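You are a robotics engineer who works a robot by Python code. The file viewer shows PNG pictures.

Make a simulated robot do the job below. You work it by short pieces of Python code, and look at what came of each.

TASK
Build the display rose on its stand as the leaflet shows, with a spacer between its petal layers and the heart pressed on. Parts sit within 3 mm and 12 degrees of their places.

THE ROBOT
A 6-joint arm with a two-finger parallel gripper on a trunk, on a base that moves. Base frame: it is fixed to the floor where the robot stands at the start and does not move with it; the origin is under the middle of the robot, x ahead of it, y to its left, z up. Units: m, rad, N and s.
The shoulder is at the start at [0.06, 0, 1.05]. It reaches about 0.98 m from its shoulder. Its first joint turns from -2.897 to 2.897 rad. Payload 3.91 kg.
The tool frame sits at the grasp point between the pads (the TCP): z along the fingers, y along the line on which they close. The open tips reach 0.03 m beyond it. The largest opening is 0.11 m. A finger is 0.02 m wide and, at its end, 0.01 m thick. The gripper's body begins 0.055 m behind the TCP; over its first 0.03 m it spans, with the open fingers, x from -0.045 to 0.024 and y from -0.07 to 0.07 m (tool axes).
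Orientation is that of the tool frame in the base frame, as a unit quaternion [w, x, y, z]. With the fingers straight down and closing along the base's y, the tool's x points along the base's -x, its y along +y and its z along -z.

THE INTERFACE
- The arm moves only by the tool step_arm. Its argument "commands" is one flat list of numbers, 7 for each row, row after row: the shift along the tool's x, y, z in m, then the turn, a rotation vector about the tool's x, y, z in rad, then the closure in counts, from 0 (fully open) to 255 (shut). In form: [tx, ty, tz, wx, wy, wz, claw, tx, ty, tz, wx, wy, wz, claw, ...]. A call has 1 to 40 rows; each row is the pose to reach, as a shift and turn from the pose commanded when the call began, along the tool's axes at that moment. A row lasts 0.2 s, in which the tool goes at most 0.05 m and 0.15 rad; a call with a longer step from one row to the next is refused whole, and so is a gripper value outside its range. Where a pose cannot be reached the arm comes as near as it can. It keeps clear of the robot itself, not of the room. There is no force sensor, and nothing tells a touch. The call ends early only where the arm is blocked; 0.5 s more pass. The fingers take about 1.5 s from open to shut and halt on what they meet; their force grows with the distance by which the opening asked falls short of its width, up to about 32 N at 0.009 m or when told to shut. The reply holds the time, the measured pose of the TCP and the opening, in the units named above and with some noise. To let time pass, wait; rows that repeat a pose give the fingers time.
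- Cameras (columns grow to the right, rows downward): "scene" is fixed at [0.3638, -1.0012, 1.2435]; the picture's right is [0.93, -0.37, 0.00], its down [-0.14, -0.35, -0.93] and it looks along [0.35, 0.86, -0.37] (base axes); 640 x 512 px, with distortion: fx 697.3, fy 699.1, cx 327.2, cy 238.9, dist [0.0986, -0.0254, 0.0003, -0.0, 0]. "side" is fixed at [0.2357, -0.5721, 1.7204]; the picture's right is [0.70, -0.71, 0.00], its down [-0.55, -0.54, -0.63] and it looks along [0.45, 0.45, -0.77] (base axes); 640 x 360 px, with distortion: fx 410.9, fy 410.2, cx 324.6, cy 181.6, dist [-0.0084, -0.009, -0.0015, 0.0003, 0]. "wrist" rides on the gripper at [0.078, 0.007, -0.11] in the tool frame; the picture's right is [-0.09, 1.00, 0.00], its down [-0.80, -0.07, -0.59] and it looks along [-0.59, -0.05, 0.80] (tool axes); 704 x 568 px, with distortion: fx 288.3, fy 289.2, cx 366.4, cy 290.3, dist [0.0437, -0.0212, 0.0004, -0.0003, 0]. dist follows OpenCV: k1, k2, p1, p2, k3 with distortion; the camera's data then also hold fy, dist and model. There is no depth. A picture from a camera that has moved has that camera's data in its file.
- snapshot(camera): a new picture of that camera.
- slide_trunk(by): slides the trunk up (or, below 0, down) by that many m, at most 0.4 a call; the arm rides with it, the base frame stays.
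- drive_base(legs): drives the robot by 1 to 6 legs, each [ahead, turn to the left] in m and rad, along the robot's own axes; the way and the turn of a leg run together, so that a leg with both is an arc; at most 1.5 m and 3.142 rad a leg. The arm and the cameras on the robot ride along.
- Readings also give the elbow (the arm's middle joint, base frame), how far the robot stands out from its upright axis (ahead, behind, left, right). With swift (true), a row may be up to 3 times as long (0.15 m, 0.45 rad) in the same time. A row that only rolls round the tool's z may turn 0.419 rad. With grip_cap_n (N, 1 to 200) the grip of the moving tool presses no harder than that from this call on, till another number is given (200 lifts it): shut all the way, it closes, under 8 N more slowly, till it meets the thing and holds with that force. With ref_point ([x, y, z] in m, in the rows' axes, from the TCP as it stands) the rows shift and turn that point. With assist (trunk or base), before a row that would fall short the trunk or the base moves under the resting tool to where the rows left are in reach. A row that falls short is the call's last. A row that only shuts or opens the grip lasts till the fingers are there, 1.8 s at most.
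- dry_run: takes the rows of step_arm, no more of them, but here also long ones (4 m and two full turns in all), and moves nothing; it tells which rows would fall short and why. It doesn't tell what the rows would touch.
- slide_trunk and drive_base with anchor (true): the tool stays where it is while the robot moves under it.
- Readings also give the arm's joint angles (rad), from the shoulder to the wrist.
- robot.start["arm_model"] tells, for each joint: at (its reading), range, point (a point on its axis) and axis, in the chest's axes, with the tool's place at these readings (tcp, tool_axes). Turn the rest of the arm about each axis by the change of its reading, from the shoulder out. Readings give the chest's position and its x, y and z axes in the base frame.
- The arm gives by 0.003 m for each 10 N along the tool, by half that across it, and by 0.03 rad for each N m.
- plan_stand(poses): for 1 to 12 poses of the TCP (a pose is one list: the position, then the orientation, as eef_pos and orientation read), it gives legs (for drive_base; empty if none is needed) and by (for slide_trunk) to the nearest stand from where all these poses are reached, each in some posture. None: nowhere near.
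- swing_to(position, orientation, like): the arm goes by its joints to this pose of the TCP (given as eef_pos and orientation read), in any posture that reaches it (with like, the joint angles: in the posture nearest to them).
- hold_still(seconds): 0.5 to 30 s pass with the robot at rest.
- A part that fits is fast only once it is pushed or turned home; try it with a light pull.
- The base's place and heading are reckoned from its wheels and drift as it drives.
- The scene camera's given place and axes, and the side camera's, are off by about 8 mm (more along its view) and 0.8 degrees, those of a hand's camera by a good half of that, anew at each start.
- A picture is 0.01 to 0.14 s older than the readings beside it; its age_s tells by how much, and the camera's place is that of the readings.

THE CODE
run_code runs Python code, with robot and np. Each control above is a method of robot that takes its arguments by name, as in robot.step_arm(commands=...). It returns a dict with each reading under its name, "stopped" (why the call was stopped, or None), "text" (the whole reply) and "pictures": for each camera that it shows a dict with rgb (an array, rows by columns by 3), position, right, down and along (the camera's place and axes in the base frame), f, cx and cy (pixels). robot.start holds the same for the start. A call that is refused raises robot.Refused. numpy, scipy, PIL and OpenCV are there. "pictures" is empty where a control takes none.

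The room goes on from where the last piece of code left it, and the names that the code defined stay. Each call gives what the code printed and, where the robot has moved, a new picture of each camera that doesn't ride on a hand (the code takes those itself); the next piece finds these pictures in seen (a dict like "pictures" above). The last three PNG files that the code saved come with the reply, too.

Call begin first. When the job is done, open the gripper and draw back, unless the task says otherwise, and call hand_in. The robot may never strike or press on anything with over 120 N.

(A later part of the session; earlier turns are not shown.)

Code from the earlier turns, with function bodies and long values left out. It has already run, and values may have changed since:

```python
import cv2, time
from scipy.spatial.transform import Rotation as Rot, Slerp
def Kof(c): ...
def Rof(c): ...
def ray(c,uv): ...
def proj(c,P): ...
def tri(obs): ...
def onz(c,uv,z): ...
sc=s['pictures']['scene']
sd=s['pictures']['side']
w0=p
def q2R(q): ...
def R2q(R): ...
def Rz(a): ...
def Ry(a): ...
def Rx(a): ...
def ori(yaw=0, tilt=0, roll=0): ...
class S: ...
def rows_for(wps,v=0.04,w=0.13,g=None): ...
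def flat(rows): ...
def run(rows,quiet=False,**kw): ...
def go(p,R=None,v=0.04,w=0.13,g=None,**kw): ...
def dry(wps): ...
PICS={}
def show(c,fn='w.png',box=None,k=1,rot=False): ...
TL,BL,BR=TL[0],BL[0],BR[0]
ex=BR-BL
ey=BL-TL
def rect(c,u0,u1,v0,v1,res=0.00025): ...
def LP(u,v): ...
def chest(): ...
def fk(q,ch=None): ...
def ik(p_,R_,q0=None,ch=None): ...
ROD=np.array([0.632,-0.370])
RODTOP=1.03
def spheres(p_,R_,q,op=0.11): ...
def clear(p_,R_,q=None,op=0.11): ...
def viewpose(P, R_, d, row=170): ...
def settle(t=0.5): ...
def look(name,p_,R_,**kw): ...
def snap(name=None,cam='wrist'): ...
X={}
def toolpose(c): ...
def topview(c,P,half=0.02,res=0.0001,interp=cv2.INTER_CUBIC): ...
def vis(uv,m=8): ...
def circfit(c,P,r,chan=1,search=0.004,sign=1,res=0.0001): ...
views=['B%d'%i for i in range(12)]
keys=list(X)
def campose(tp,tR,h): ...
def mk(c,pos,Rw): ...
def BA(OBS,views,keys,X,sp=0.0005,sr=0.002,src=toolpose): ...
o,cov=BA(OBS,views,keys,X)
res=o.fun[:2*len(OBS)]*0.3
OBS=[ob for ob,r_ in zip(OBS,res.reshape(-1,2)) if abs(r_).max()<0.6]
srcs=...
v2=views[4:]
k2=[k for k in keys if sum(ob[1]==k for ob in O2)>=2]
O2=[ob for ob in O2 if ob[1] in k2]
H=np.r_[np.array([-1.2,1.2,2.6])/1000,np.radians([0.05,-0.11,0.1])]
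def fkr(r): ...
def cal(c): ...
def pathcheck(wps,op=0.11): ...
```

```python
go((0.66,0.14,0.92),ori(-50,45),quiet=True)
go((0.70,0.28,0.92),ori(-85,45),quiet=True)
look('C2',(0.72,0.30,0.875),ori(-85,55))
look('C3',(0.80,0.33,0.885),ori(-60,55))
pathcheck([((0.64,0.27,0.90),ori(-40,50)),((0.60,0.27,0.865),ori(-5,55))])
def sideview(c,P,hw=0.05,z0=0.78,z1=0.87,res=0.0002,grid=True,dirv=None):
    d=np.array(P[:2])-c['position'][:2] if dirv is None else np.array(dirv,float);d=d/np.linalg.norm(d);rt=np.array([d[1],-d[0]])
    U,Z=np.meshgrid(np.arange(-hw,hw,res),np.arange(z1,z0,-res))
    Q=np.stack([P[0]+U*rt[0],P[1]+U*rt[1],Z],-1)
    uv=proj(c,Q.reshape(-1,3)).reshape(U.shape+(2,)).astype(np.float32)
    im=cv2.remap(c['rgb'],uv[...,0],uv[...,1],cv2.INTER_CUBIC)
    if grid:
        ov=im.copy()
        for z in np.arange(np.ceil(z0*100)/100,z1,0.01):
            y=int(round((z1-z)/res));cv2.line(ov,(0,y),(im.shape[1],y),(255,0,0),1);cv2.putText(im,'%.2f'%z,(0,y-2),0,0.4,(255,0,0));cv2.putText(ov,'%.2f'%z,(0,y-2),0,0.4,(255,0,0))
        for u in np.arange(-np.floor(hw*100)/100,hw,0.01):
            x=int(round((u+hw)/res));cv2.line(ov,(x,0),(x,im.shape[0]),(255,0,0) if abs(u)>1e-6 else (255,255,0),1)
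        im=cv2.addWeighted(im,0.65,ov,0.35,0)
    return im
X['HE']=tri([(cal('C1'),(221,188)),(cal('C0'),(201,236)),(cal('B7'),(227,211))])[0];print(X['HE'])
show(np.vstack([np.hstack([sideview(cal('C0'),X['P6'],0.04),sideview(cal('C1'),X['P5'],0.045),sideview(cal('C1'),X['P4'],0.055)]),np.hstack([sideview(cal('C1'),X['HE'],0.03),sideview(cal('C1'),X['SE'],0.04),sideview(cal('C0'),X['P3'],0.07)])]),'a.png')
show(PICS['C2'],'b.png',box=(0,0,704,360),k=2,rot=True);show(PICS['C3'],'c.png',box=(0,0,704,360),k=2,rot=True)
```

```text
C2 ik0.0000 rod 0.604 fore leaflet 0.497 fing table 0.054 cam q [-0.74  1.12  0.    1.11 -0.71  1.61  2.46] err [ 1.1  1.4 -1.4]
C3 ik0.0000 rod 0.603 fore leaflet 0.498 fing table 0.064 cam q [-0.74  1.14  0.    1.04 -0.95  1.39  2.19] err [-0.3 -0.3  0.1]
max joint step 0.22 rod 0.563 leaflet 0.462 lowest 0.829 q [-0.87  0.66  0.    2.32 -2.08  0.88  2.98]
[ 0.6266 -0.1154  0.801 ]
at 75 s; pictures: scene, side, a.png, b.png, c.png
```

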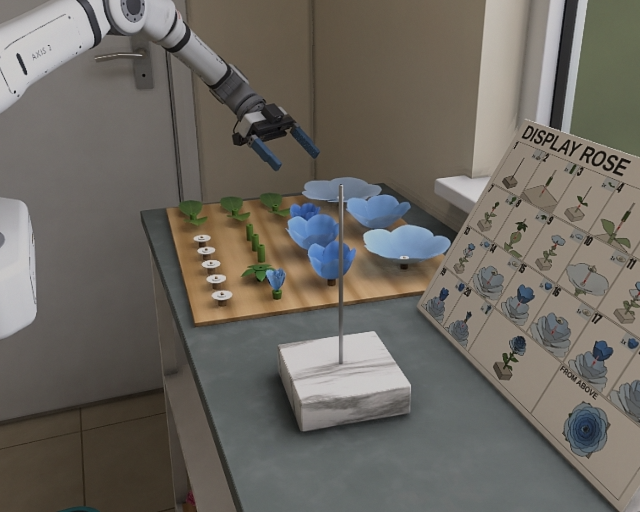

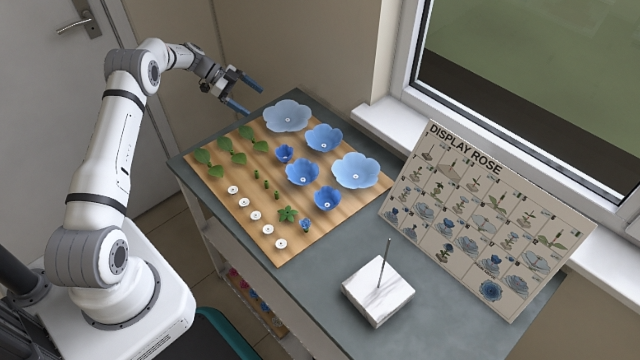

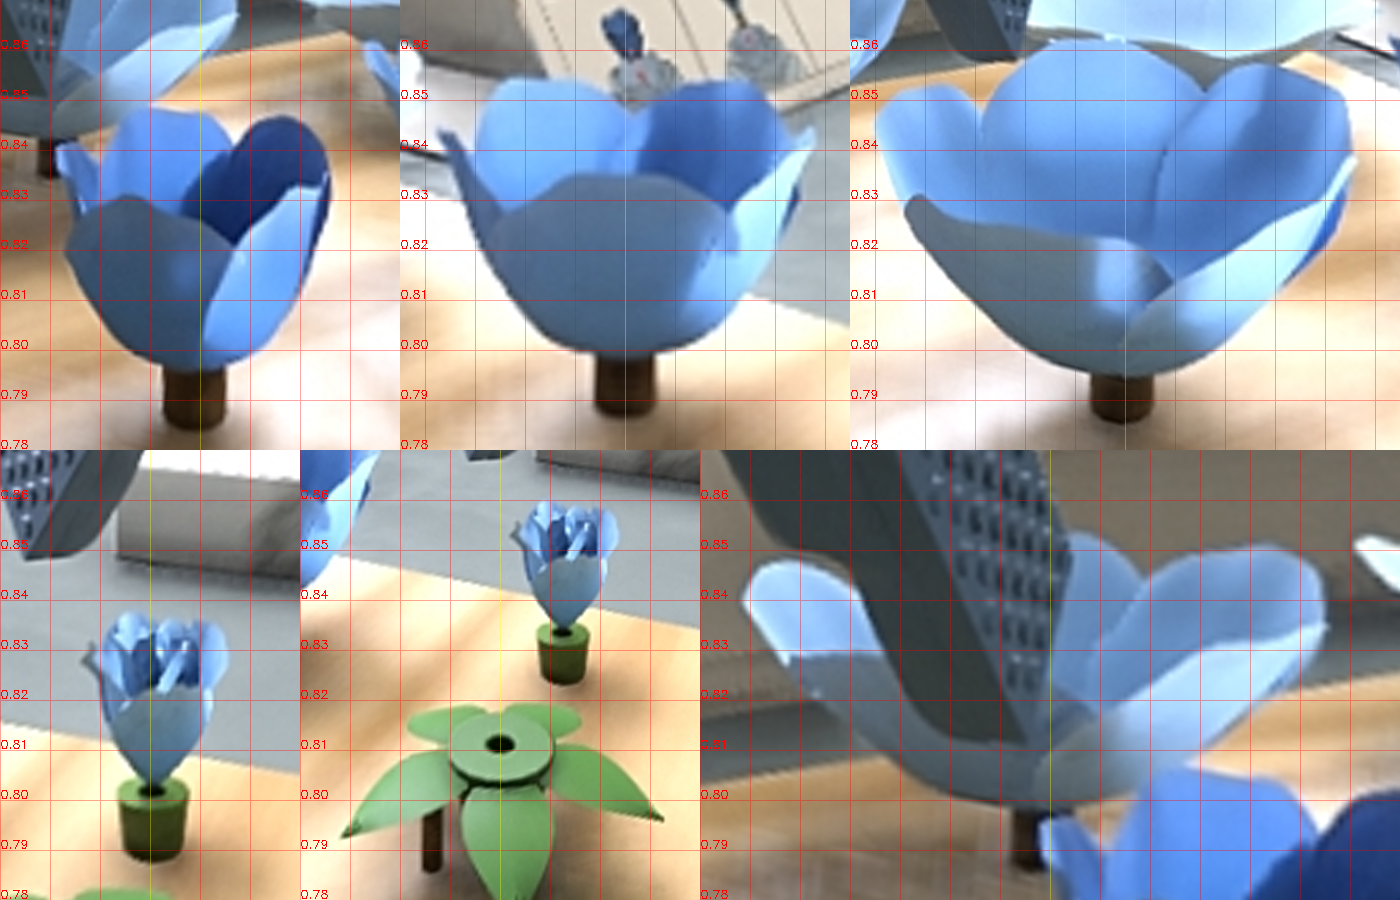

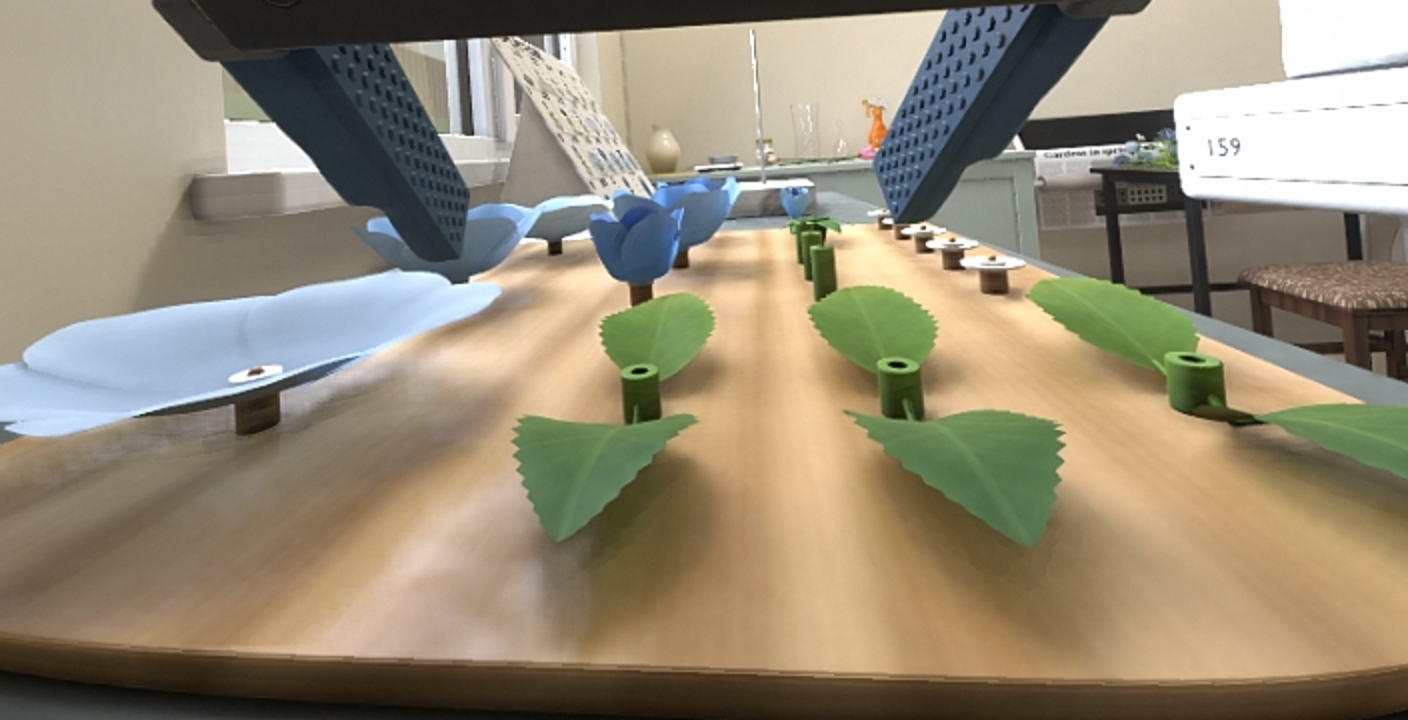

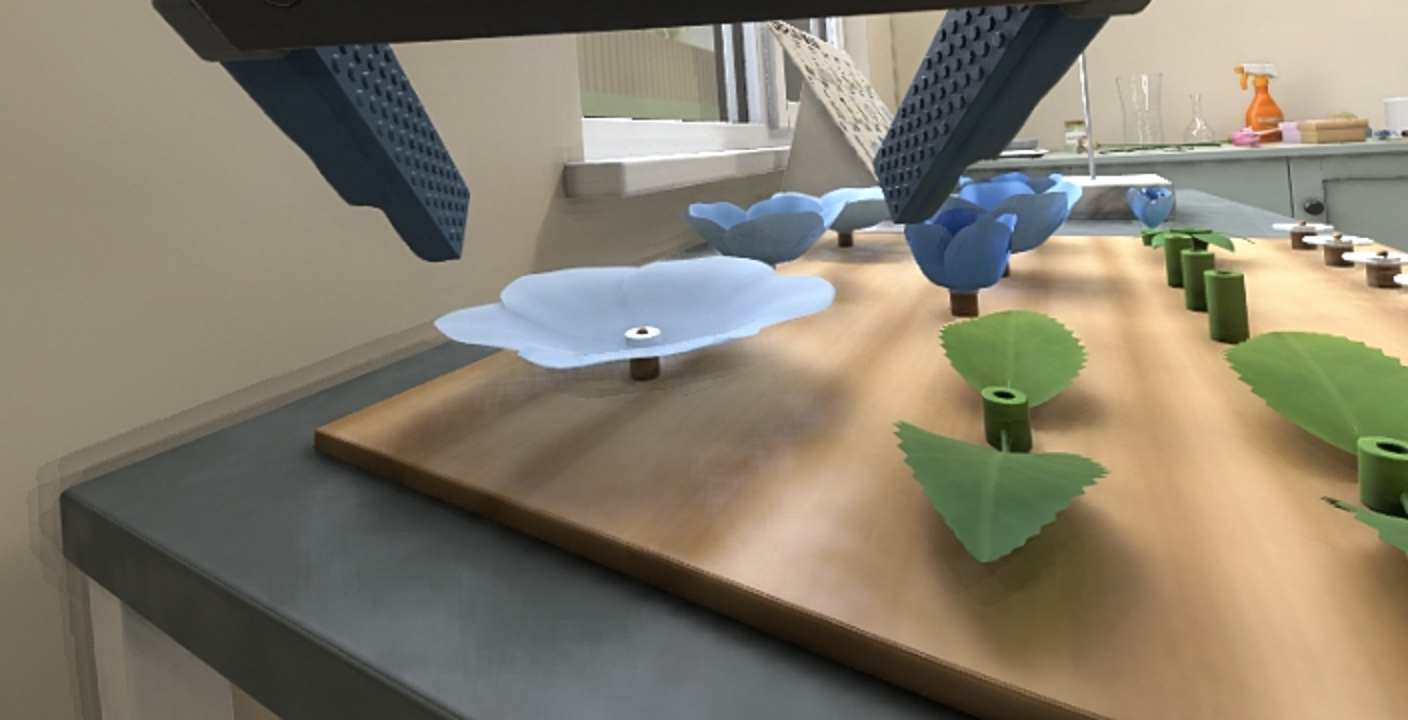

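```python
go((0.75,0.25,1.0),ori(-70,45),quiet=True)
wps=[((0.64,-0.15,1.10),ori(-80,40)),((0.632,-0.345,1.085),ori(-90,40))]
pathcheck(wps)
run(rows_for(wps));settle();snap('R0')
pathcheck([((0.625,-0.365,1.085),ori(-40,40)),((0.62,-0.372,1.085),ori(10,40))])
show(PICS['R0'],'a.png',box=(0,0,704,360),k=2,rot=True)
```

```text
max joint step 0.10 rod 0.060 leaflet 0.228 lowest 0.978 q [ 0.46  0.31  0.    1.86 -0.88  0.84  1.68]
t80.0 pos [ 0.6335 -0.3424  1.0862] err mm [1.5 2.6 1.2] deg [0.13 0.08 0.23] open 0.1099 q [ 0.45  0.31  0.    1.86 -0.88  0.85  1.68]
max joint step 0.45 rod 0.056 leaflet 0.228 lowest 1.056 q [ 0.93  0.33  0.    1.83  0.88  0.84 -1.67]
at 80 s; pictures: scene, side, a.png
```

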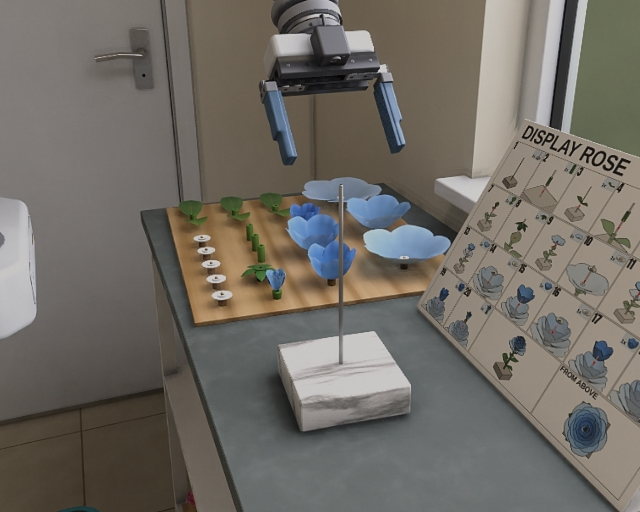

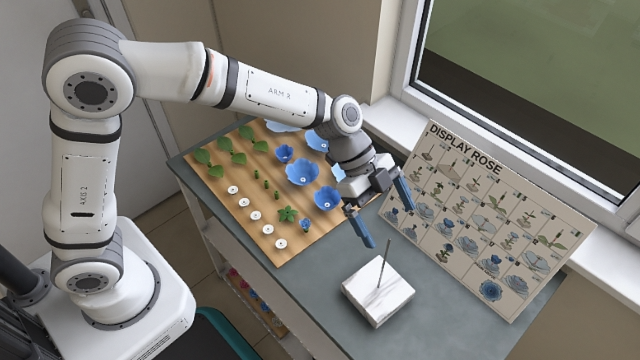

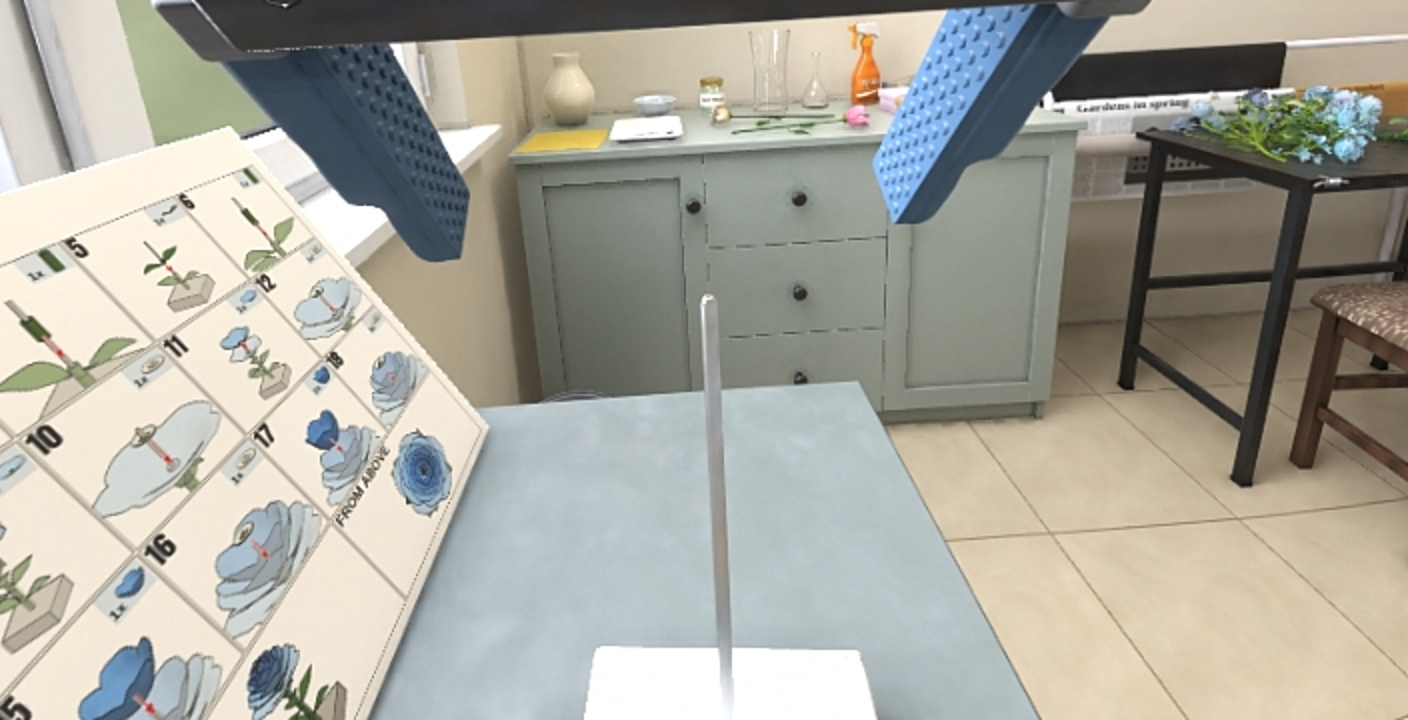

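```python
look('R1',(0.628,-0.365,1.08),ori(-65,35))
look('R2',(0.625,-0.368,1.08),ori(-38,25))
look('R3',(0.62,-0.372,1.08),ori(-10,25))
look('R4',(0.62,-0.375,1.08),ori(22,38))
look('R5',(0.632,-0.37,1.09),ori(20,0))
look('R6',(0.66,-0.37,1.09),ori(-5,0))
look('R7',(0.632,-0.37,1.09),ori(-90,0))
P=np.array([0.632,-0.372,1.03])
show(np.hstack([sideview(cal('R%d'%i),P,0.012,0.97,1.05,0.00014) for i in range(8)]),'a.png')
show(PICS['R6'],'b.png',box=(0,0,704,360),k=2)
```

```text
R1 ik0.0000 rod 0.055 fing leaflet 0.23 fing table 0.265 fing q [ 0.59  0.25  0.    1.93 -0.65  0.51  1.04] err [1.4 0.  0. ]
R2 ik0.0000 rod 0.052 fing leaflet 0.247 fing table 0.263 fing q [ 0.72  0.27  0.    1.85  0.04  0.59 -0.08] err [1.2 1.4 0.8]
R3 ik0.0000 rod 0.051 fing leaflet 0.274 fing table 0.263 fing q [ 0.81  0.3   0.    1.8   0.39  0.72 -0.89] err [ 1.  -0.1  0.3]
R4 ik0.0000 rod 0.056 fing leaflet 0.254 fing table 0.265 fing q [ 0.94  0.39  0.    1.73  0.79  1.   -1.77] err [ 2.   0.6 -0.1]
R5 ik0.0000 rod 0.059 fing leaflet 0.258 fing table 0.271 fing q [ 0.7   0.46  0.    1.47 -0.    1.21 -1.05] err [ 0.  -0.8  0.4]
R6 ik0.0000 rod 0.062 fing leaflet 0.256 fing table 0.271 fing q [ 0.67  0.52  0.    1.38  0.    1.24 -0.59] err [ 1.1  0.  -0.1]
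R7 ik0.0000 rod 0.059 fing leaflet 0.228 fing table 0.271 fing q [0.7  0.46 0.   1.47 0.   1.21 0.87] err [ 1.4 -0.5 -0.4]
at 95 s; pictures: scene, side, a.png, b.png
```

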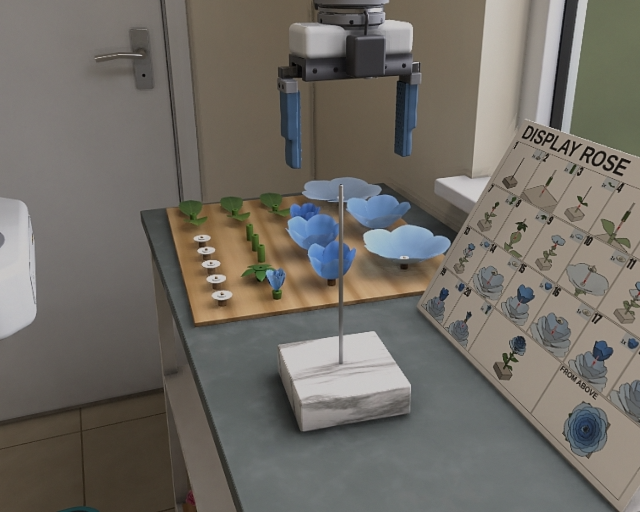

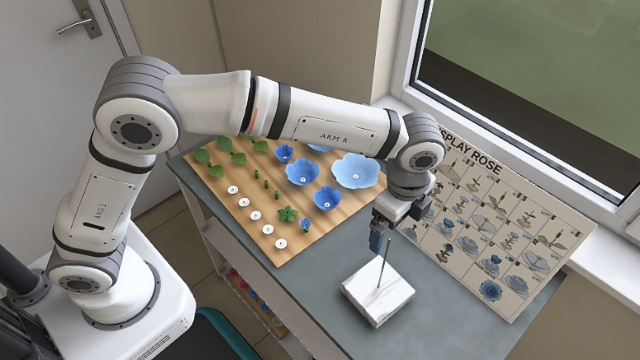

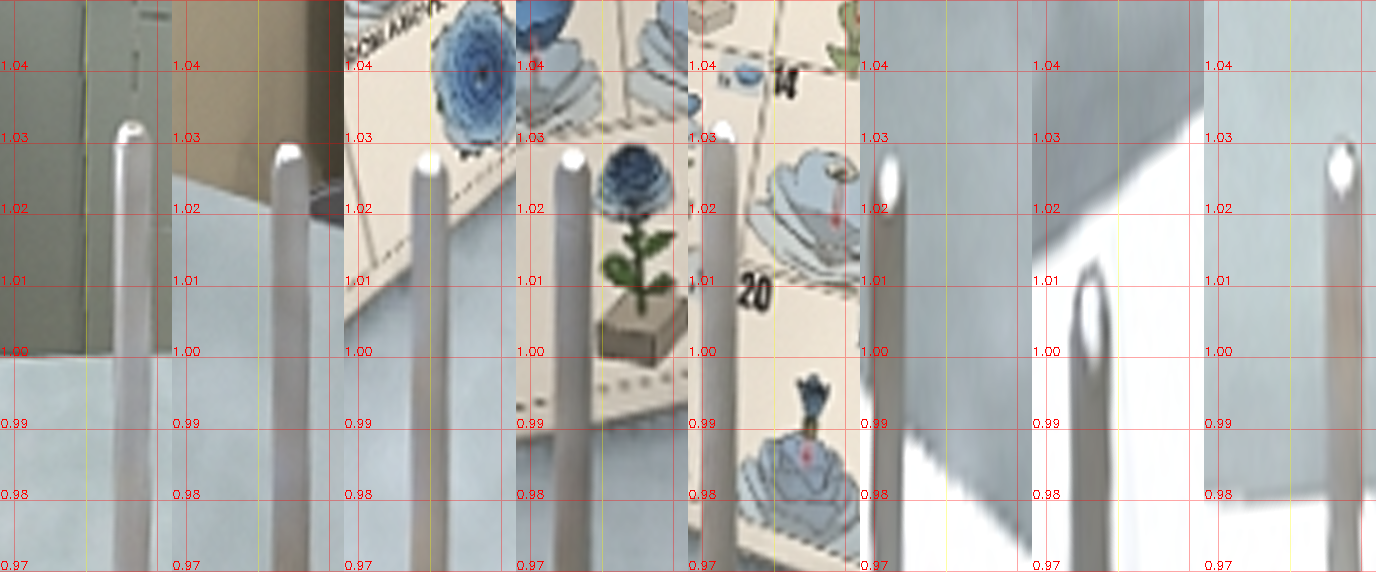

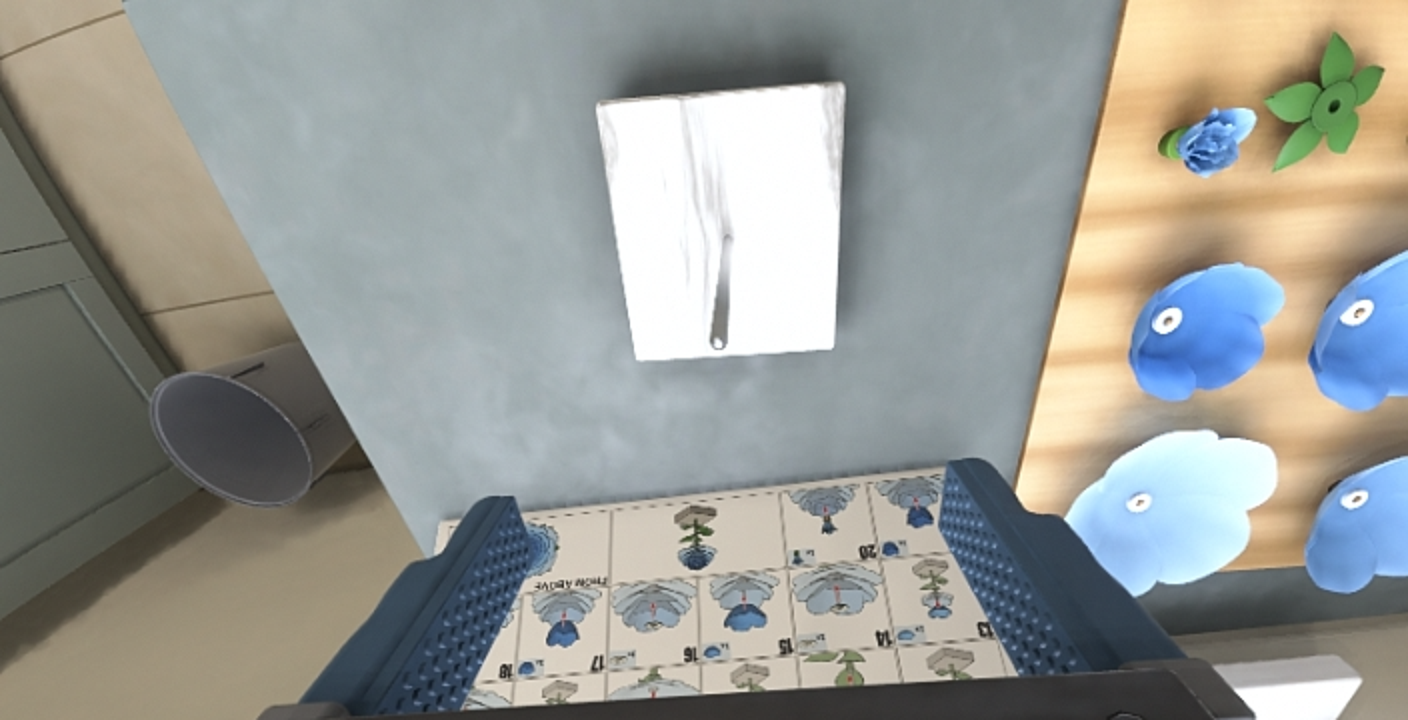

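```python
P=np.array([0.632,-0.372,1.03])
def sv2w(c,P,x,y,hw,z1,res):
    d=np.array(P[:2])-c['position'][:2];d/=np.linalg.norm(d);rt=np.array([d[1],-d[0]]);u=x*res-hw
    return np.array([P[0]+u*rt[0],P[1]+u*rt[1],z1-y*res])
tips=[(132,129),(289,152),(429,163),(573,158),(722,130),(890,177),(1091,305),(1341,165)]
ob=[]
for i,(x,y) in enumerate(tips):
    c=cal('R%d'%i);ob.append((c,proj(c,sv2w(c,P,x+0.0-172*i,y,0.012,1.05,0.00014))))
print(tri(ob))
# board holes in the oblique views too
OB2=list(OBS)
for a in ['C0','C1','C2','C3','R6']:
    c=cal(a)
    for k in ['T1','T2','T3','SE','F1','F2','F3']:
        d=X[k]-c['position']
        if d@c['along']<0.05 or not vis(proj(c,X[k])) or -d[2]/np.linalg.norm(d)<0.3: continue
        Q,sco=circfit(c,X[k],0.0029,chan=1,search=0.005)
        if sco>25: OB2.append((a,k,proj(c,Q),sco))
X['RT']=tri(ob)[0]
OB2+=[('R%d'%i,'RT',ob[i][1],50) for i in range(8)]
vv=sorted(set(o_[0] for o_ in OB2 if o_[0] not in('B0','B1','B2','B3')));OB2=[o_ for o_ in OB2 if o_[0] in vv]
OB2=sorted(OB2,key=lambda o_:vv.index(o_[0]))
kk=[k for k in X if sum(o_[1]==k for o_ in OB2)>=2];OB2=[o_ for o_ in OB2 if o_[1] in kk]
o3,cov=BA(OB2,vv,kk,X,sp=0.00025,sr=0.0007,src=lambda c:fkr(c['r']))
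print('h',o3.x[:3]*1000,np.degrees(o3.x[3:6]),'sd',np.sqrt(np.diag(cov))[:3]*1000,np.degrees(np.sqrt(np.diag(cov))[3:6]))
res=o3.fun[:2*len(OB2)]*0.3;print('rms px',np.median(abs(res))*1.48,abs(res).max())
D=o3.x[6+3*len(kk):].reshape(-1,6)
for a,d in zip(vv,np.c_[D[:,:3]*1000,np.degrees(D[:,3:])].round(2)):print(a,d)
for k,P in zip(kk,o3.x[6:6+3*len(kk)].reshape(-1,3)):print(k,P,sum(o_[1]==k for o_ in OB2))
```

```text
(array([ 0.626 , -0.3666,  1.0347]), [7.895342723112603e-05, 0.0007891416212581427, 0.00029824343440732105, 0.0002457975969141213, 0.00035711129125950687, 0.0008442605906924652, 0.0005950907590422265, 0.0009338080785937627])
h [-0.4034  0.646   5.4013] [-0.0182 -0.2458 -0.0915] sd [0.35   0.2286 0.4279] [0.0503 0.0822 0.0643]
rms px 0.1308517594947222 3.0201968975437694
B10 [-0.48  0.18 -0.03  0.01  0.01 -0.01]
B11 [-0.84  0.05  0.7  -0.02  0.02  0.02]
B4 [ 0.06  0.15 -0.12 -0.   -0.02 -0.01]
B5 [ 0.2   0.01 -0.28 -0.   -0.03  0.02]
B6 [-0.04  0.23 -0.24  0.02  0.01 -0.03]
B7 [ 0.33 -0.25  0.01 -0.02 -0.01 -0.01]
B8 [-0.04 -0.15 -0.17 -0.01  0.01 -0.01]
B9 [ 0.19  0.04  0.18 -0.01 -0.01 -0.02]
C0 [-0.15 -0.15  0.42 -0.01  0.01 -0.02]
C1 [-0.07  0.55 -0.27  0.    0.    0.01]
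C2 [ 0.38 -0.15  0.1  -0.01 -0.01  0.01]
C3 [-0.07 -0.21 -0.07 -0.01 -0.    0.02]
R0 [-0.16  0.1  -0.15  0.    0.   -0.  ]
R1 [ 0.31 -0.11  0.33 -0.   -0.    0.  ]
R2 [-0.21 -0.01 -0.14 -0.    0.    0.  ]
R3 [ 0.09  0.13  0.07  0.   -0.    0.  ]
R4 [-0.02  0.11  0.03  0.    0.    0.  ]
R5 [ 0.1  -0.37  0.   -0.01 -0.    0.  ]
R6 [-0.11 -0.11  0.09  0.1   0.01  0.05]
R7 [ 0.09  0.07 -0.04  0.   -0.   -0.  ]
T1 [0.6451 0.0212 0.8159] 9
T2 [0.6494 0.0708 0.8159] 8
T3 [0.6538 0.1206 0.8157] 7
SE [ 0.6226 -0.0494  0.8104] 8
P5 [ 0.719  -0.1052  0.8066] 4
P4 [0.734  0.0084 0.8064] 6
P6 [0.7528 0.1068 0.8059] 2
P3 [0.8837 0.0648 0.7947] 2
P1 [0.8714 0.2298 0.8096] 2
S1 [ 0.549  -0.1071  0.8051] 2
S2 [ 0.5537 -0.0498  0.8045] 3
S3 [0.5587 0.0077 0.8041] 5
S4 [0.5637 0.0654 0.804 ] 5
S5 [0.5687 0.1232 0.8041] 4
F1 [0.5807 0.2592 0.7968] 4
F2 [0.6613 0.25   0.8018] 4
F3 [0.7407 0.2433 0.8017] 4
RT [ 0.6258 -0.3667  1.0329] 8
at 95 s; pictures: none, as the robot has not moved
```

```python
rr=abs(res.reshape(-1,2)).max(1)
print([(o_[0],o_[1],round(r_,1)) for o_,r_ in zip(OB2,rr) if r_>0.6])
OB3=[o_ for o_,r_ in zip(OB2,rr) if r_<0.9 and not(o_[1] in('F1','P3','P1'))]
kk=[k for k in X if sum(o_[1]==k for o_ in OB3)>=2];OB3=[o_ for o_ in OB3 if o_[1] in kk]
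o3,cov=BA(OB3,vv,kk,X,sp=0.00025,sr=0.0007,src=lambda c:fkr(c['r']))
print('h',o3.x[:3]*1000,np.degrees(o3.x[3:6]),'sd',np.sqrt(np.diag(cov))[:3]*1000,np.degrees(np.sqrt(np.diag(cov))[3:6]))
D=o3.x[6+3*len(kk):].reshape(-1,6);print(D.std(0)[:3]*1000,np.degrees(D.std(0)[3:]))
H=o3.x[:6].copy()
for k,P in zip(kk,o3.x[6:6+3*len(kk)].reshape(-1,3)):X[k]=P.copy();print(k,P)
df=np.array([fkr(PICS[a]['r'])[0]-PICS[a]['r']['eef_pos'] for a in vv]);print('fk-eef',df.mean(0)*1000,df.std(0)*1000)
df=np.array([fkr(PICS[a]['r'])[0]-PICS[a]['cmd'][0] for a in vv]);print('fk-cmd',df.mean(0)*1000,df.std(0)*1000)
CT=mk(w0,*campose(np.zeros(3),np.eye(3),H))  # camera in tool frame
def mark(im,pts,box,k,col=(255,0,0)):
    im=cv2.resize(im[box[1]:box[3],box[0]:box[2]],None,fx=k,fy=k,interpolation=cv2.INTER_CUBIC)
    for u,v in np.atleast_2d(pts):
        cv2.circle(im,(int(round((u-box[0]+0.5)*k-0.5)),int(round((v-box[1]+0.5)*k-0.5))),2,col,-1)
    return im
pts=proj(CT,[[x,y,z] for x in(-0.01,0.01) for y in(-0.055,0.055) for z in(0.03,0.02,0.01,0,-0.01,-0.02)])
show(np.hstack([mark(PICS['R0']['rgb'],pts,(190,220,300,350),6),mark(PICS['R0']['rgb'],pts,(450,215,560,345),6)]),'a.png')
```

```text
[('B11', 'F1', np.float64(0.7)), ('B4', 'F2', np.float64(0.8)), ('B5', 'F1', np.float64(1.1)), ('C3', 'F1', np.float64(3.0)), ('R6', 'SE', np.float64(1.7))]
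h [-0.5496  1.2915  5.0022] [ 0.0946 -0.2462  0.0798] sd [0.3646 0.2646 0.4317] [0.0639 0.0894 0.0606]
[0.1744 0.1501 0.1943] [0.008  0.0098 0.0094]
T1 [0.6451 0.0212 0.8163]
T2 [0.6496 0.0709 0.8163]
T3 [0.6541 0.1206 0.816 ]
SE [ 0.6225 -0.0495  0.8105]
P5 [ 0.7189 -0.1055  0.807 ]
P4 [0.734  0.0082 0.8068]
P6 [0.7531 0.1067 0.8062]
S1 [ 0.5486 -0.1068  0.8057]
S2 [ 0.5536 -0.0495  0.8051]
S3 [0.5588 0.008  0.8047]
S4 [0.5639 0.0656 0.8045]
S5 [0.5691 0.1233 0.8045]
F2 [0.661  0.2506 0.8019]
F3 [0.7406 0.2435 0.8019]
RT [ 0.6259 -0.3665  1.0333]
fk-eef [0.1553 0.1336 0.3075] [0.7079 0.5237 0.6885]
fk-cmd [ 1.4703  0.4336 -0.0075] [0.6442 1.0677 0.8595]
at 95 s; pictures: a.png
```

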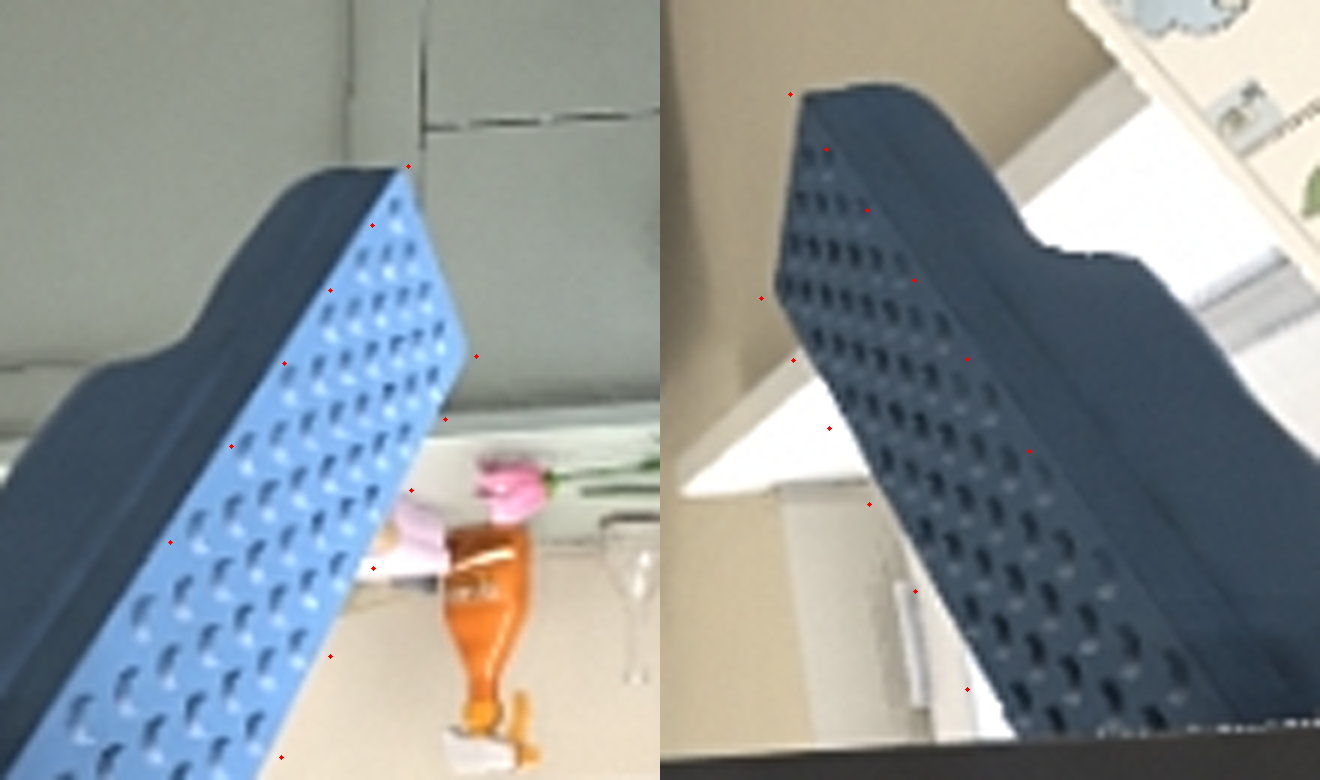

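```python
ROD=X['RT'][:2].copy();RODTOP=X['RT'][2]
c=cal('R6')
b0=ray(c,(363.8,118.5));t=np.dot(ROD-b0[0][:2],b0[1][:2])/np.dot(b0[1][:2],b0[1][:2]);print('rod foot',b0[0]+t*b0[1])
for zt in(0.822,):
    C=np.array([onz(c,np.array(uv)/2,zt) for uv in[(597,104),(845,84),(834,348),(636,360)]]);print(C,C.mean(0))
    for i in range(4):
        d=C[(i+1)%4]-C[i];print(np.linalg.norm(d),np.degrees(np.arctan2(d[1],d[0])))
d=X['S5']-X['S1'];print('board',np.degrees(np.arctan2(d[1],d[0])))
def pose(): return fkr(S.last)
def fine(p_,R_,ref=(0,0,0),n=4,tol=0.0003,atol=0.25,v=0.04,w=0.13,verbose=True,**kw):
    # bring the tool point ref to p_ with orientation R_, by feedback on the joint readings
    ref=np.array(ref,float);p_=np.array(p_,float)
    tp,tR=pose();dR=tR@S.R.T;dp=(tp+tR@ref)-(S.p+S.R@ref)
    far=np.linalg.norm(tp+tR@ref-p_)>0.03 or np.linalg.norm(Rot.from_matrix(tR@R_.T).as_rotvec())>0.2
    if far: dR=np.eye(3);dp=np.array([0.0014,0.0003,0])
    Rc=dR.T@R_;pc=p_-dp;log=[]
    for i in range(n):
        run(rows_for([(pc-Rc@ref,Rc)],v,w)+[(pc-Rc@ref,Rc,S.g)],quiet=True,**kw)
        tp,tR=pose();e=tp+tR@ref-p_;a=Rot.from_matrix(tR@R_.T).as_rotvec()
        log.append('%s|%s'%((e*1000).round(1),np.degrees(a).round(1)))
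        if np.linalg.norm(e[:2])<tol and abs(e[2])<2*tol and np.degrees(np.linalg.norm(a))<atol: break
        pc=pc-e
        if np.degrees(np.linalg.norm(a))>=atol: Rc=Rot.from_rotvec(-a*0.7).as_matrix()@Rc
    if verbose: print('fine t%.0f'%S.last['time'],' '.join(log))
    return e
go((0.64,-0.25,1.10),ori(-60,20),quiet=True)
fine((0.64,-0.15,1.05),ori(-45,42),n=6,tol=0.0002,atol=0.6)
fine((0.641,-0.15,1.05),ori(-45,42),n=6,tol=0.0002,atol=0.6)
fine((0.641,-0.151,1.05),ori(-45,42),n=6,tol=0.0002,atol=0.6)
fine((0.641,-0.151,1.04),ori(-45,42),n=6,tol=0.0002,atol=0.6)
fine((0.641,-0.151,1.02),ori(-45,42),n=6,tol=0.0002,atol=0.6)
```

```text
rod foot [ 0.626  -0.366   0.8126]
[[ 0.5589 -0.4193  0.822 ]
 [ 0.5727 -0.2981  0.822 ]
 [ 0.6939 -0.3115  0.822 ]
 [ 0.6796 -0.434   0.822 ]] [ 0.6263 -0.3657  0.822 ]
0.12197759976257978 83.49026002496532
0.12189751957462312 -6.31824794671875
0.12331240737224629 -96.64460834923078
0.12161010799016213 173.0534754164397
board 84.92908173893534
fine t100 [-0.5  0.1  0.5]|[ 0.1 -0.2 -0.2] [ 0.8 -0.8 -0.2]|[ 0.1 -0.1 -0.3] [0.3 0.2 0.3]|[ 0.1 -0.2 -0.2] [-1.1 -0.   0.4]|[ 0.1 -0.2 -0.3] [-0.6  0.3 -0.5]|[ 0.1 -0.1 -0.2] [ 0.7 -0.2 -0. ]|[ 0.1 -0.1 -0.3]
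fine t104 [-0.2  0.5 -0.2]|[-0.3  0.1  0.3] [0.5 0.4 0.6]|[-0.3 -0.   0.3] [0.5 0.3 0.5]|[-0.3 -0.   0.3] [-0.9 -1.2 -0.6]|[-0.4  0.   0.2] [ 0.2  0.1 -0.7]|[-0.4  0.   0.3] [-0.2  0.2  0. ]|[-0.4  0.   0.3]
fine t107 [-0.   0.5 -0.4]|[0.3 0.4 0.4] [-0.9 -1.1  0.3]|[0.3 0.4 0.2] [0.6 1.6 0.2]|[0.3 0.4 0.3] [ 0.  -1.3  0.3]|[0.3 0.3 0.2] [0.5 0.3 0.4]|[0.2 0.3 0.3] [ 0.2  0.4 -1.1]|[0.3 0.4 0.3]
fine t110 [-0.4  0.   0.4]|[ 0.2 -0.2 -0.3] [ 0.7 -0.2 -0. ]|[ 0.2 -0.2 -0.3] [-0.  -0.1 -0.5]|[ 0.1 -0.1 -0.1] [-0.2 -0.1 -0.6]|[ 0.1 -0.1 -0.2] [ 0.4 -0.   0.8]|[ 0.1 -0.2 -0.2] [-0.5  0.5  0.8]|[ 0.1 -0.2 -0.1]
fine t114 [-0.1 -0.2 -0.5]|[ 0.1 -0.2 -0.1] [ 0.3 -0.3  0.2]|[ 0.1 -0.2 -0.2] [ 0.3 -0.3  0.2]|[ 0.1 -0.2 -0.2] [-1.  -0.2 -0.7]|[ 0.1 -0.1 -0.2] [1.4 0.5 0.1]|[ 0.  -0.2 -0.2] [-0.5 -0.4  0.7]|[ 0.1 -0.2 -0.2]
at 114 s; pictures: scene, side
```

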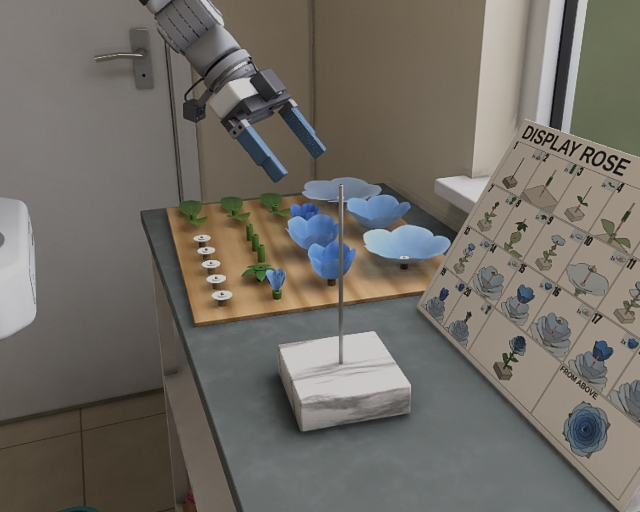

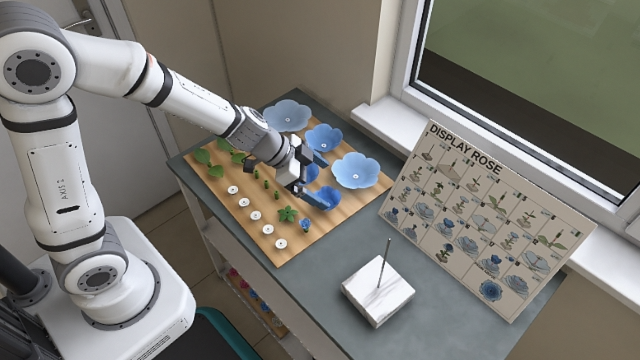

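```python
go((0.645,0.07,0.95),ori(-30,20),quiet=True)
go((0.645,0.07,0.88),ori(-5,0),quiet=True)
def seeerr(c,ks=('T1','T2','T3')):
    return np.mean([circfit(c,X[k],0.0029,res=0.00005,search=0.003)[0]-X[k] for k in ks],0)[:2]*1000
for dx,dy,nr in [(0,0,1),(0,0,1),(0,0,1),(0.3,0,1),(0.3,0,1),(0.3,0,1),(0.3,0,3),(0,0.3,3),(0,0.3,1),(0,0.3,1),(-0.3,0,1),(-0.3,0,1),(-0.3,0,1),(0,-0.3,1),(0,-0.3,1),(0,0,1),(0,0,1)]:
    p_=S.p+np.array([dx,dy,0])/1000
    run([(p_,S.R,S.g)]*nr,quiet=True);e1=(pose()[0]-S.p)*1000;settle();e2=(pose()[0]-S.p)*1000
    c=cal(snap());print(dx,dy,'fk-cmd',e1.round(2),e2.round(2),'vision residual',seeerr(c).round(2),'true-cmd',(e2[:2]-seeerr(c)).round(2))
```

```text
0 0 fk-cmd [2.45 0.07 0.07] [2.72 0.22 1.09] vision residual [0.55 0.18] true-cmd [2.17 0.04]
0 0 fk-cmd [2.72 0.22 1.09] [2.7  0.22 1.04] vision residual [0.48 0.18] true-cmd [2.22 0.04]
0 0 fk-cmd [2.7  0.22 1.04] [2.7  0.22 1.04] vision residual [0.48 0.18] true-cmd [2.22 0.04]
0.3 0 fk-cmd [2.4  0.22 1.04] [2.4  0.22 1.04] vision residual [0.48 0.18] true-cmd [1.92 0.04]
0.3 0 fk-cmd [2.1  0.22 1.04] [2.1  0.22 1.04] vision residual [0.48 0.18] true-cmd [1.62 0.04]
0.3 0 fk-cmd [1.8  0.22 1.04] [1.8  0.22 1.04] vision residual [0.48 0.18] true-cmd [1.32 0.04]
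0.3 0 fk-cmd [1.5  0.22 1.04] [1.5  0.22 1.04] vision residual [0.48 0.18] true-cmd [1.02 0.04]
0 0.3 fk-cmd [ 1.5  -0.08  1.04] [ 1.5  -0.08  1.04] vision residual [0.48 0.18] true-cmd [ 1.02 -0.26]
0 0.3 fk-cmd [ 1.5  -0.38  1.04] [ 1.5  -0.38  1.04] vision residual [0.48 0.18] true-cmd [ 1.02 -0.56]
0 0.3 fk-cmd [ 2.07 -0.6   0.62] [ 2.15 -0.58  0.58] vision residual [0.33 0.42] true-cmd [ 1.82 -1.  ]
-0.3 0 fk-cmd [ 2.45 -0.58  0.58] [ 2.45 -0.58  0.58] vision residual [0.33 0.42] true-cmd [ 2.12 -1.  ]
-0.3 0 fk-cmd [ 1.2  -0.84 -0.29] [ 1.19 -0.82 -0.33] vision residual [-0.88 -0.22] true-cmd [ 2.07 -0.61]
-0.3 0 fk-cmd [ 1.49 -0.82 -0.33] [ 1.49 -0.82 -0.33] vision residual [-0.88 -0.2 ] true-cmd [ 2.37 -0.62]
0 -0.3 fk-cmd [ 1.49 -0.52 -0.33] [ 1.49 -0.52 -0.33] vision residual [-0.88 -0.2 ] true-cmd [ 2.37 -0.32]
0 -0.3 fk-cmd [ 1.49 -0.22 -0.33] [ 1.49 -0.22 -0.33] vision residual [-0.88 -0.2 ] true-cmd [ 2.37 -0.02]
0 0 fk-cmd [ 1.49 -0.22 -0.33] [ 1.49 -0.22 -0.33] vision residual [-0.88 -0.2 ] true-cmd [ 2.37 -0.02]
0 0 fk-cmd [ 1.49 -0.22 -0.33] [ 1.49 -0.22 -0.33] vision residual [-0.88 -0.2 ] true-cmd [ 2.37 -0.02]
at 131 s; pictures: scene, side
```

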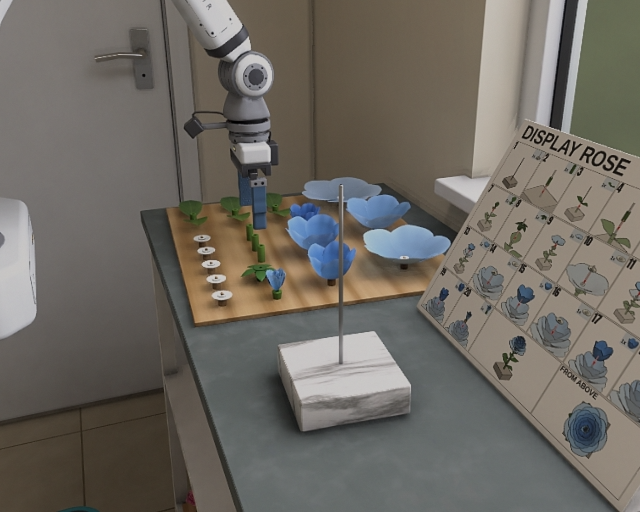

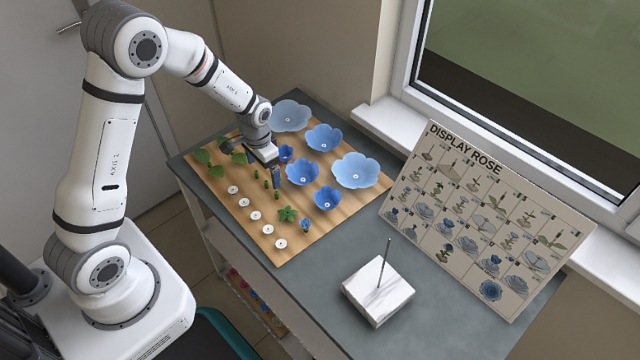

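```python
def cnt(op): return int(round(255*(1-op/0.11)))
def grip(op=None,c=None,cap=None,extra=0):
    g=cnt(op) if c is None else c
    kw={} if cap is None else {'grip_cap_n':cap}
    r=run([(S.p,S.R,g)]*(1+extra),quiet=True,**kw);print('grip',g,'opening',r['opening']);return r
S.off=np.array([0.0015,0.0003,0.0])
def mv(p_,R_=None,ref=(0,0,0),v=0.03,w=0.13,**kw):
    # open-loop move of tool point ref, with the running offset
    R_=S.Rt if R_ is None else R_;S.Rt=R_
    pc=np.array(p_,float)-S.off-R_@np.array(ref,float)
    run(rows_for([(pc,R_)],v,w)+[(pc,R_,S.g)],quiet=True,**kw)
    tp,tR=pose();e=tp+tR@np.array(ref,float)-p_
    print('t%.0f'%S.last['time'],'at',(tp+tR@np.array(ref,float)).round(4),'e',(e*1000).round(1),'rot',np.degrees(Rot.from_matrix(tR@R_.T).as_rotvec()).round(1),'open',S.last['opening'],'q',np.round(S.last['joint angles'],2))
    return e
G=np.array([0,0,0.018])
Rt=ori(30,42);Pg=np.array([*X['T1'][:2],0.811])
wps=[((0.645,0.04,0.92),ori(35,0)),(Pg+[0,0,0.09]-Rt@G,Rt),(Pg-Rt@G,Rt)]
pathcheck(wps,0.03)
Rr=ori(-8,42)
pathcheck(wps+[(Pg+[0,0,0.15]-Rt@G,Rt),((0.62,-0.15,1.10),ori(15,42)),(np.r_[ROD,1.08]-Rr@G,Rr),(np.r_[ROD,0.85]-Rr@G,Rr)],0.03)
```

```text
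unreach [0.6347 0.0152 0.8244] 0.009483692429323726 [ 0.177   0.6404  0.      2.4297  2.3286  0.6649 -3.002 ]
max joint step 0.50 rod 0.264 leaflet 0.242 lowest 0.796 q [ 0.18  0.64  0.    2.43  2.33  0.66 -3.  ]
unreach [0.6347 0.0152 0.8244] 0.009483692429323726 [ 0.177   0.6404  0.      2.4297  2.3286  0.6649 -3.002 ]
max joint step 0.50 rod 0.007 leaflet 0.174 lowest 0.796 q [ 0.89  0.65  0.    2.11  1.94  0.51 -2.59]
at 131 s; pictures: none, as the robot has not moved
```

```python
cp,cR=chest()
for dz in(-0.12,-0.2):
    ch=(cp+[0,0,dz],cR);print('dz',dz)
    for n,P,R_,q0 in [('T1',Pg,ori(35,42),[0,0.3,0,2.3,1.5,0.6,-2.2]),('T3',X['T3'],ori(45,42),[0,0.3,0,2.3,1.5,0.6,-2.2]),('T1b',Pg,ori(-40,42),[0,0.3,0,2.3,-1.5,0.6,2.2]),
      ('rodtop',np.r_[ROD,1.08],Rr,[0.8,0.3,0,1.8,0.8,0.8,-1.2]),('rodlow',np.r_[ROD,0.85],Rr,[0.8,0.3,0,1.8,1.2,0.8,-1.8]),
      ('F1',X['F1'],ori(-95,40),[-0.7,0.8,0,1.5,-0.8,1.4,2.4]),('F3',X['F3'],ori(-95,40),[-0.7,0.8,0,1.5,-0.8,1.4,2.4]),
      ('L1low',np.r_[ROD,0.86],ori(-96.6,40),[0.5,0.5,0,1.9,-1.2,0.8,2.0]),('L2top',np.r_[ROD,1.06],ori(-36.6,40),[0.7,0.3,0,1.8,0,0.5,0]),('L2low',np.r_[ROD,0.90],ori(-36.6,40),[0.7,0.3,0,1.8,0,0.3,0]),('L3low',np.r_[ROD,0.945],ori(23.4,40),[0.9,0.3,0,1.8,1,1,-2]),
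      ('P1',X['P1'],ori(0,0),[-0.3,0.9,0,1,0,1,0]),('S1',X['S1'],ori(0,0),[0,0.3,0,2,0,1,0]),('rodv',np.r_[ROD,1.14],ori(0,0),[0.7,0.3,0,1.5,0,1,-0.7])]:
        q,e=ik(P-R_@G,R_,q0,ch);print(n,q.round(2),round(e,4))
```

```text
dz -0.12
T1 [ 0.19  0.29  0.    2.44  1.84  0.52 -2.54] 0.0
T3 [-0.04  0.31  0.    2.38  1.84  0.49 -2.47] 0.0
T1b [-0.34  0.33  0.    2.38 -1.56  0.61  2.46] 0.0
rodtop [ 0.89  0.11  0.    1.77  0.68  0.8  -1.12] 0.0
rodlow [ 0.89  0.4   0.    2.08  1.42  0.48 -2.  ] 0.0
F1 [-0.79  0.68  0.    1.7  -0.43  1.35  2.67] 0.0
F3 [-0.61  0.94  0.    1.19 -0.52  1.51  2.43] 0.0
L1low [ 0.47  0.47  0.    1.9  -1.01  0.79  1.97] 0.0
L2top [ 0.73  0.06  0.    1.87  0.12  0.51 -0.17] 0.0
L2low [ 0.73  0.25  0.    2.11  0.62  0.1  -0.68] 0.0
L3low [ 0.96  0.39  0.    1.76  0.83  1.02 -1.83] 0.0
P1 [-0.33  0.99  0.    0.92 -0.    1.23  0.33] 0.0
S1 [ 0.29  0.23  0.    2.31  0.    0.61 -0.29] 0.0
rodv [ 0.71  0.44  0.    1.    0.    1.7  -0.71] 0.0
dz -0.2
T1 [ 0.19  0.09  0.    2.38  1.38  0.51 -2.01] 0.0
T3 [-0.04  0.12  0.    2.32  1.36  0.48 -1.93] 0.0
T1b [-0.34  0.14  0.    2.32 -1.23  0.66  2.05] 0.0
rodtop [ 0.89  0.09  0.    1.58  0.58  0.97 -0.96] 0.0
rodlow [ 0.89  0.26  0.    2.01  1.07  0.54 -1.6 ] 0.0
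F1 [-0.79  0.56  0.    1.65 -0.42  1.5   2.6 ] 0.0
F3 [-0.61  0.85  0.    1.14 -0.52  1.64  2.36] 0.0
L1low [ 0.47  0.35  0.    1.83 -0.88  0.9   1.77] 0.0
L2top [ 0.73  0.03  0.    1.69  0.09  0.73 -0.13] 0.0
L2low [ 0.73  0.13  0.    2.01  0.19  0.3  -0.25] 0.0
L3low [ 0.96  0.32  0.    1.64  0.76  1.15 -1.67] 0.0
P1 [-0.33  0.94  0.    0.79 -0.    1.41  0.33] 0.0
S1 [ 0.29  0.07  0.    2.22  0.    0.84 -0.29] 0.0
rodv [ 0.71  0.56  0.    0.57  0.    2.01 -0.71] 0.0021
at 131 s; pictures: none, as the robot has not moved
```

```python
go((0.645,0.04,1.0),ori(30,0),quiet=True)
def trunk(by):
    tp0=S.p.copy()
    r=robot.slide_trunk(by=by,anchor=True);S.last=r;print(r['text']);settle()
    S.R=pose()[1];S.p=pose()[0]-S.off
trunk(-0.2)
Rt=ori(35,42)
pathcheck([(Pg+[0,0,0.09]-Rt@G,Rt),(Pg-Rt@G,Rt)],0.03)
grip(0.028)
mv(Pg+[0,0,0.08],Rt,G)
mv(Pg+[0,0,0.035],Rt,G);settle()
c=cal(snap('t1a'));Q,sco=circfit(c,X['T1'],0.0029);print(Q-X['T1'],sco)
show(mark(c['rgb'],proj(c,[X['T1'],c['tp']+c['tR']@G]),(150,60,560,360),3),'a.png',rot=True)
```

```text
time: 136.3
eef_pos: [0.6451, 0.0411, 1.0006]
orientation: [0.0, -0.259, 0.966, -0.001]
opening: 0.1099
joint angles: [-0.091, 0.112, 0.0, 1.662, -0.002, 1.37, -0.429]
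elbow: [0.2763, 0.007, 1.2423]
trunk travel left (down, up): [-0.275, 0.335]
robot x, y, heading: [0.1336, -0.003, 0.006]
stands out: [0.559, 0.26, 0.263, 0.263]
chest position: [0.1356, -0.0003, 0.8496]
chest axes: [[1.0, 0.0012, 0.0], [-0.0012, 1.0, 0.0], [0.0, 0.0, 1.0]]
max joint step 0.26 rod 0.259 leaflet 0.237 lowest 0.796 q [ 0.19  0.09  0.    2.38  1.38  0.51 -2.01]
grip 190 opening 0.0286
t140 at [0.6456 0.0206 0.8911] e [ 0.5 -0.7  0.1] rot [ 0.1 -0.3  0.2] open 0.0286 q [ 0.2  -0.05  0.    2.28  1.01  0.61 -1.58]
t141 at [0.6444 0.0201 0.8462] e [-0.7 -1.2  0.2] rot [ 0.1 -0.1  0.2] open 0.0286 q [ 0.2   0.02  0.    2.34  1.2   0.55 -1.81]
[-0.0014 -0.0017  0.    ] 55.23689270019531
at 141 s; pictures: scene, side, a.png
```

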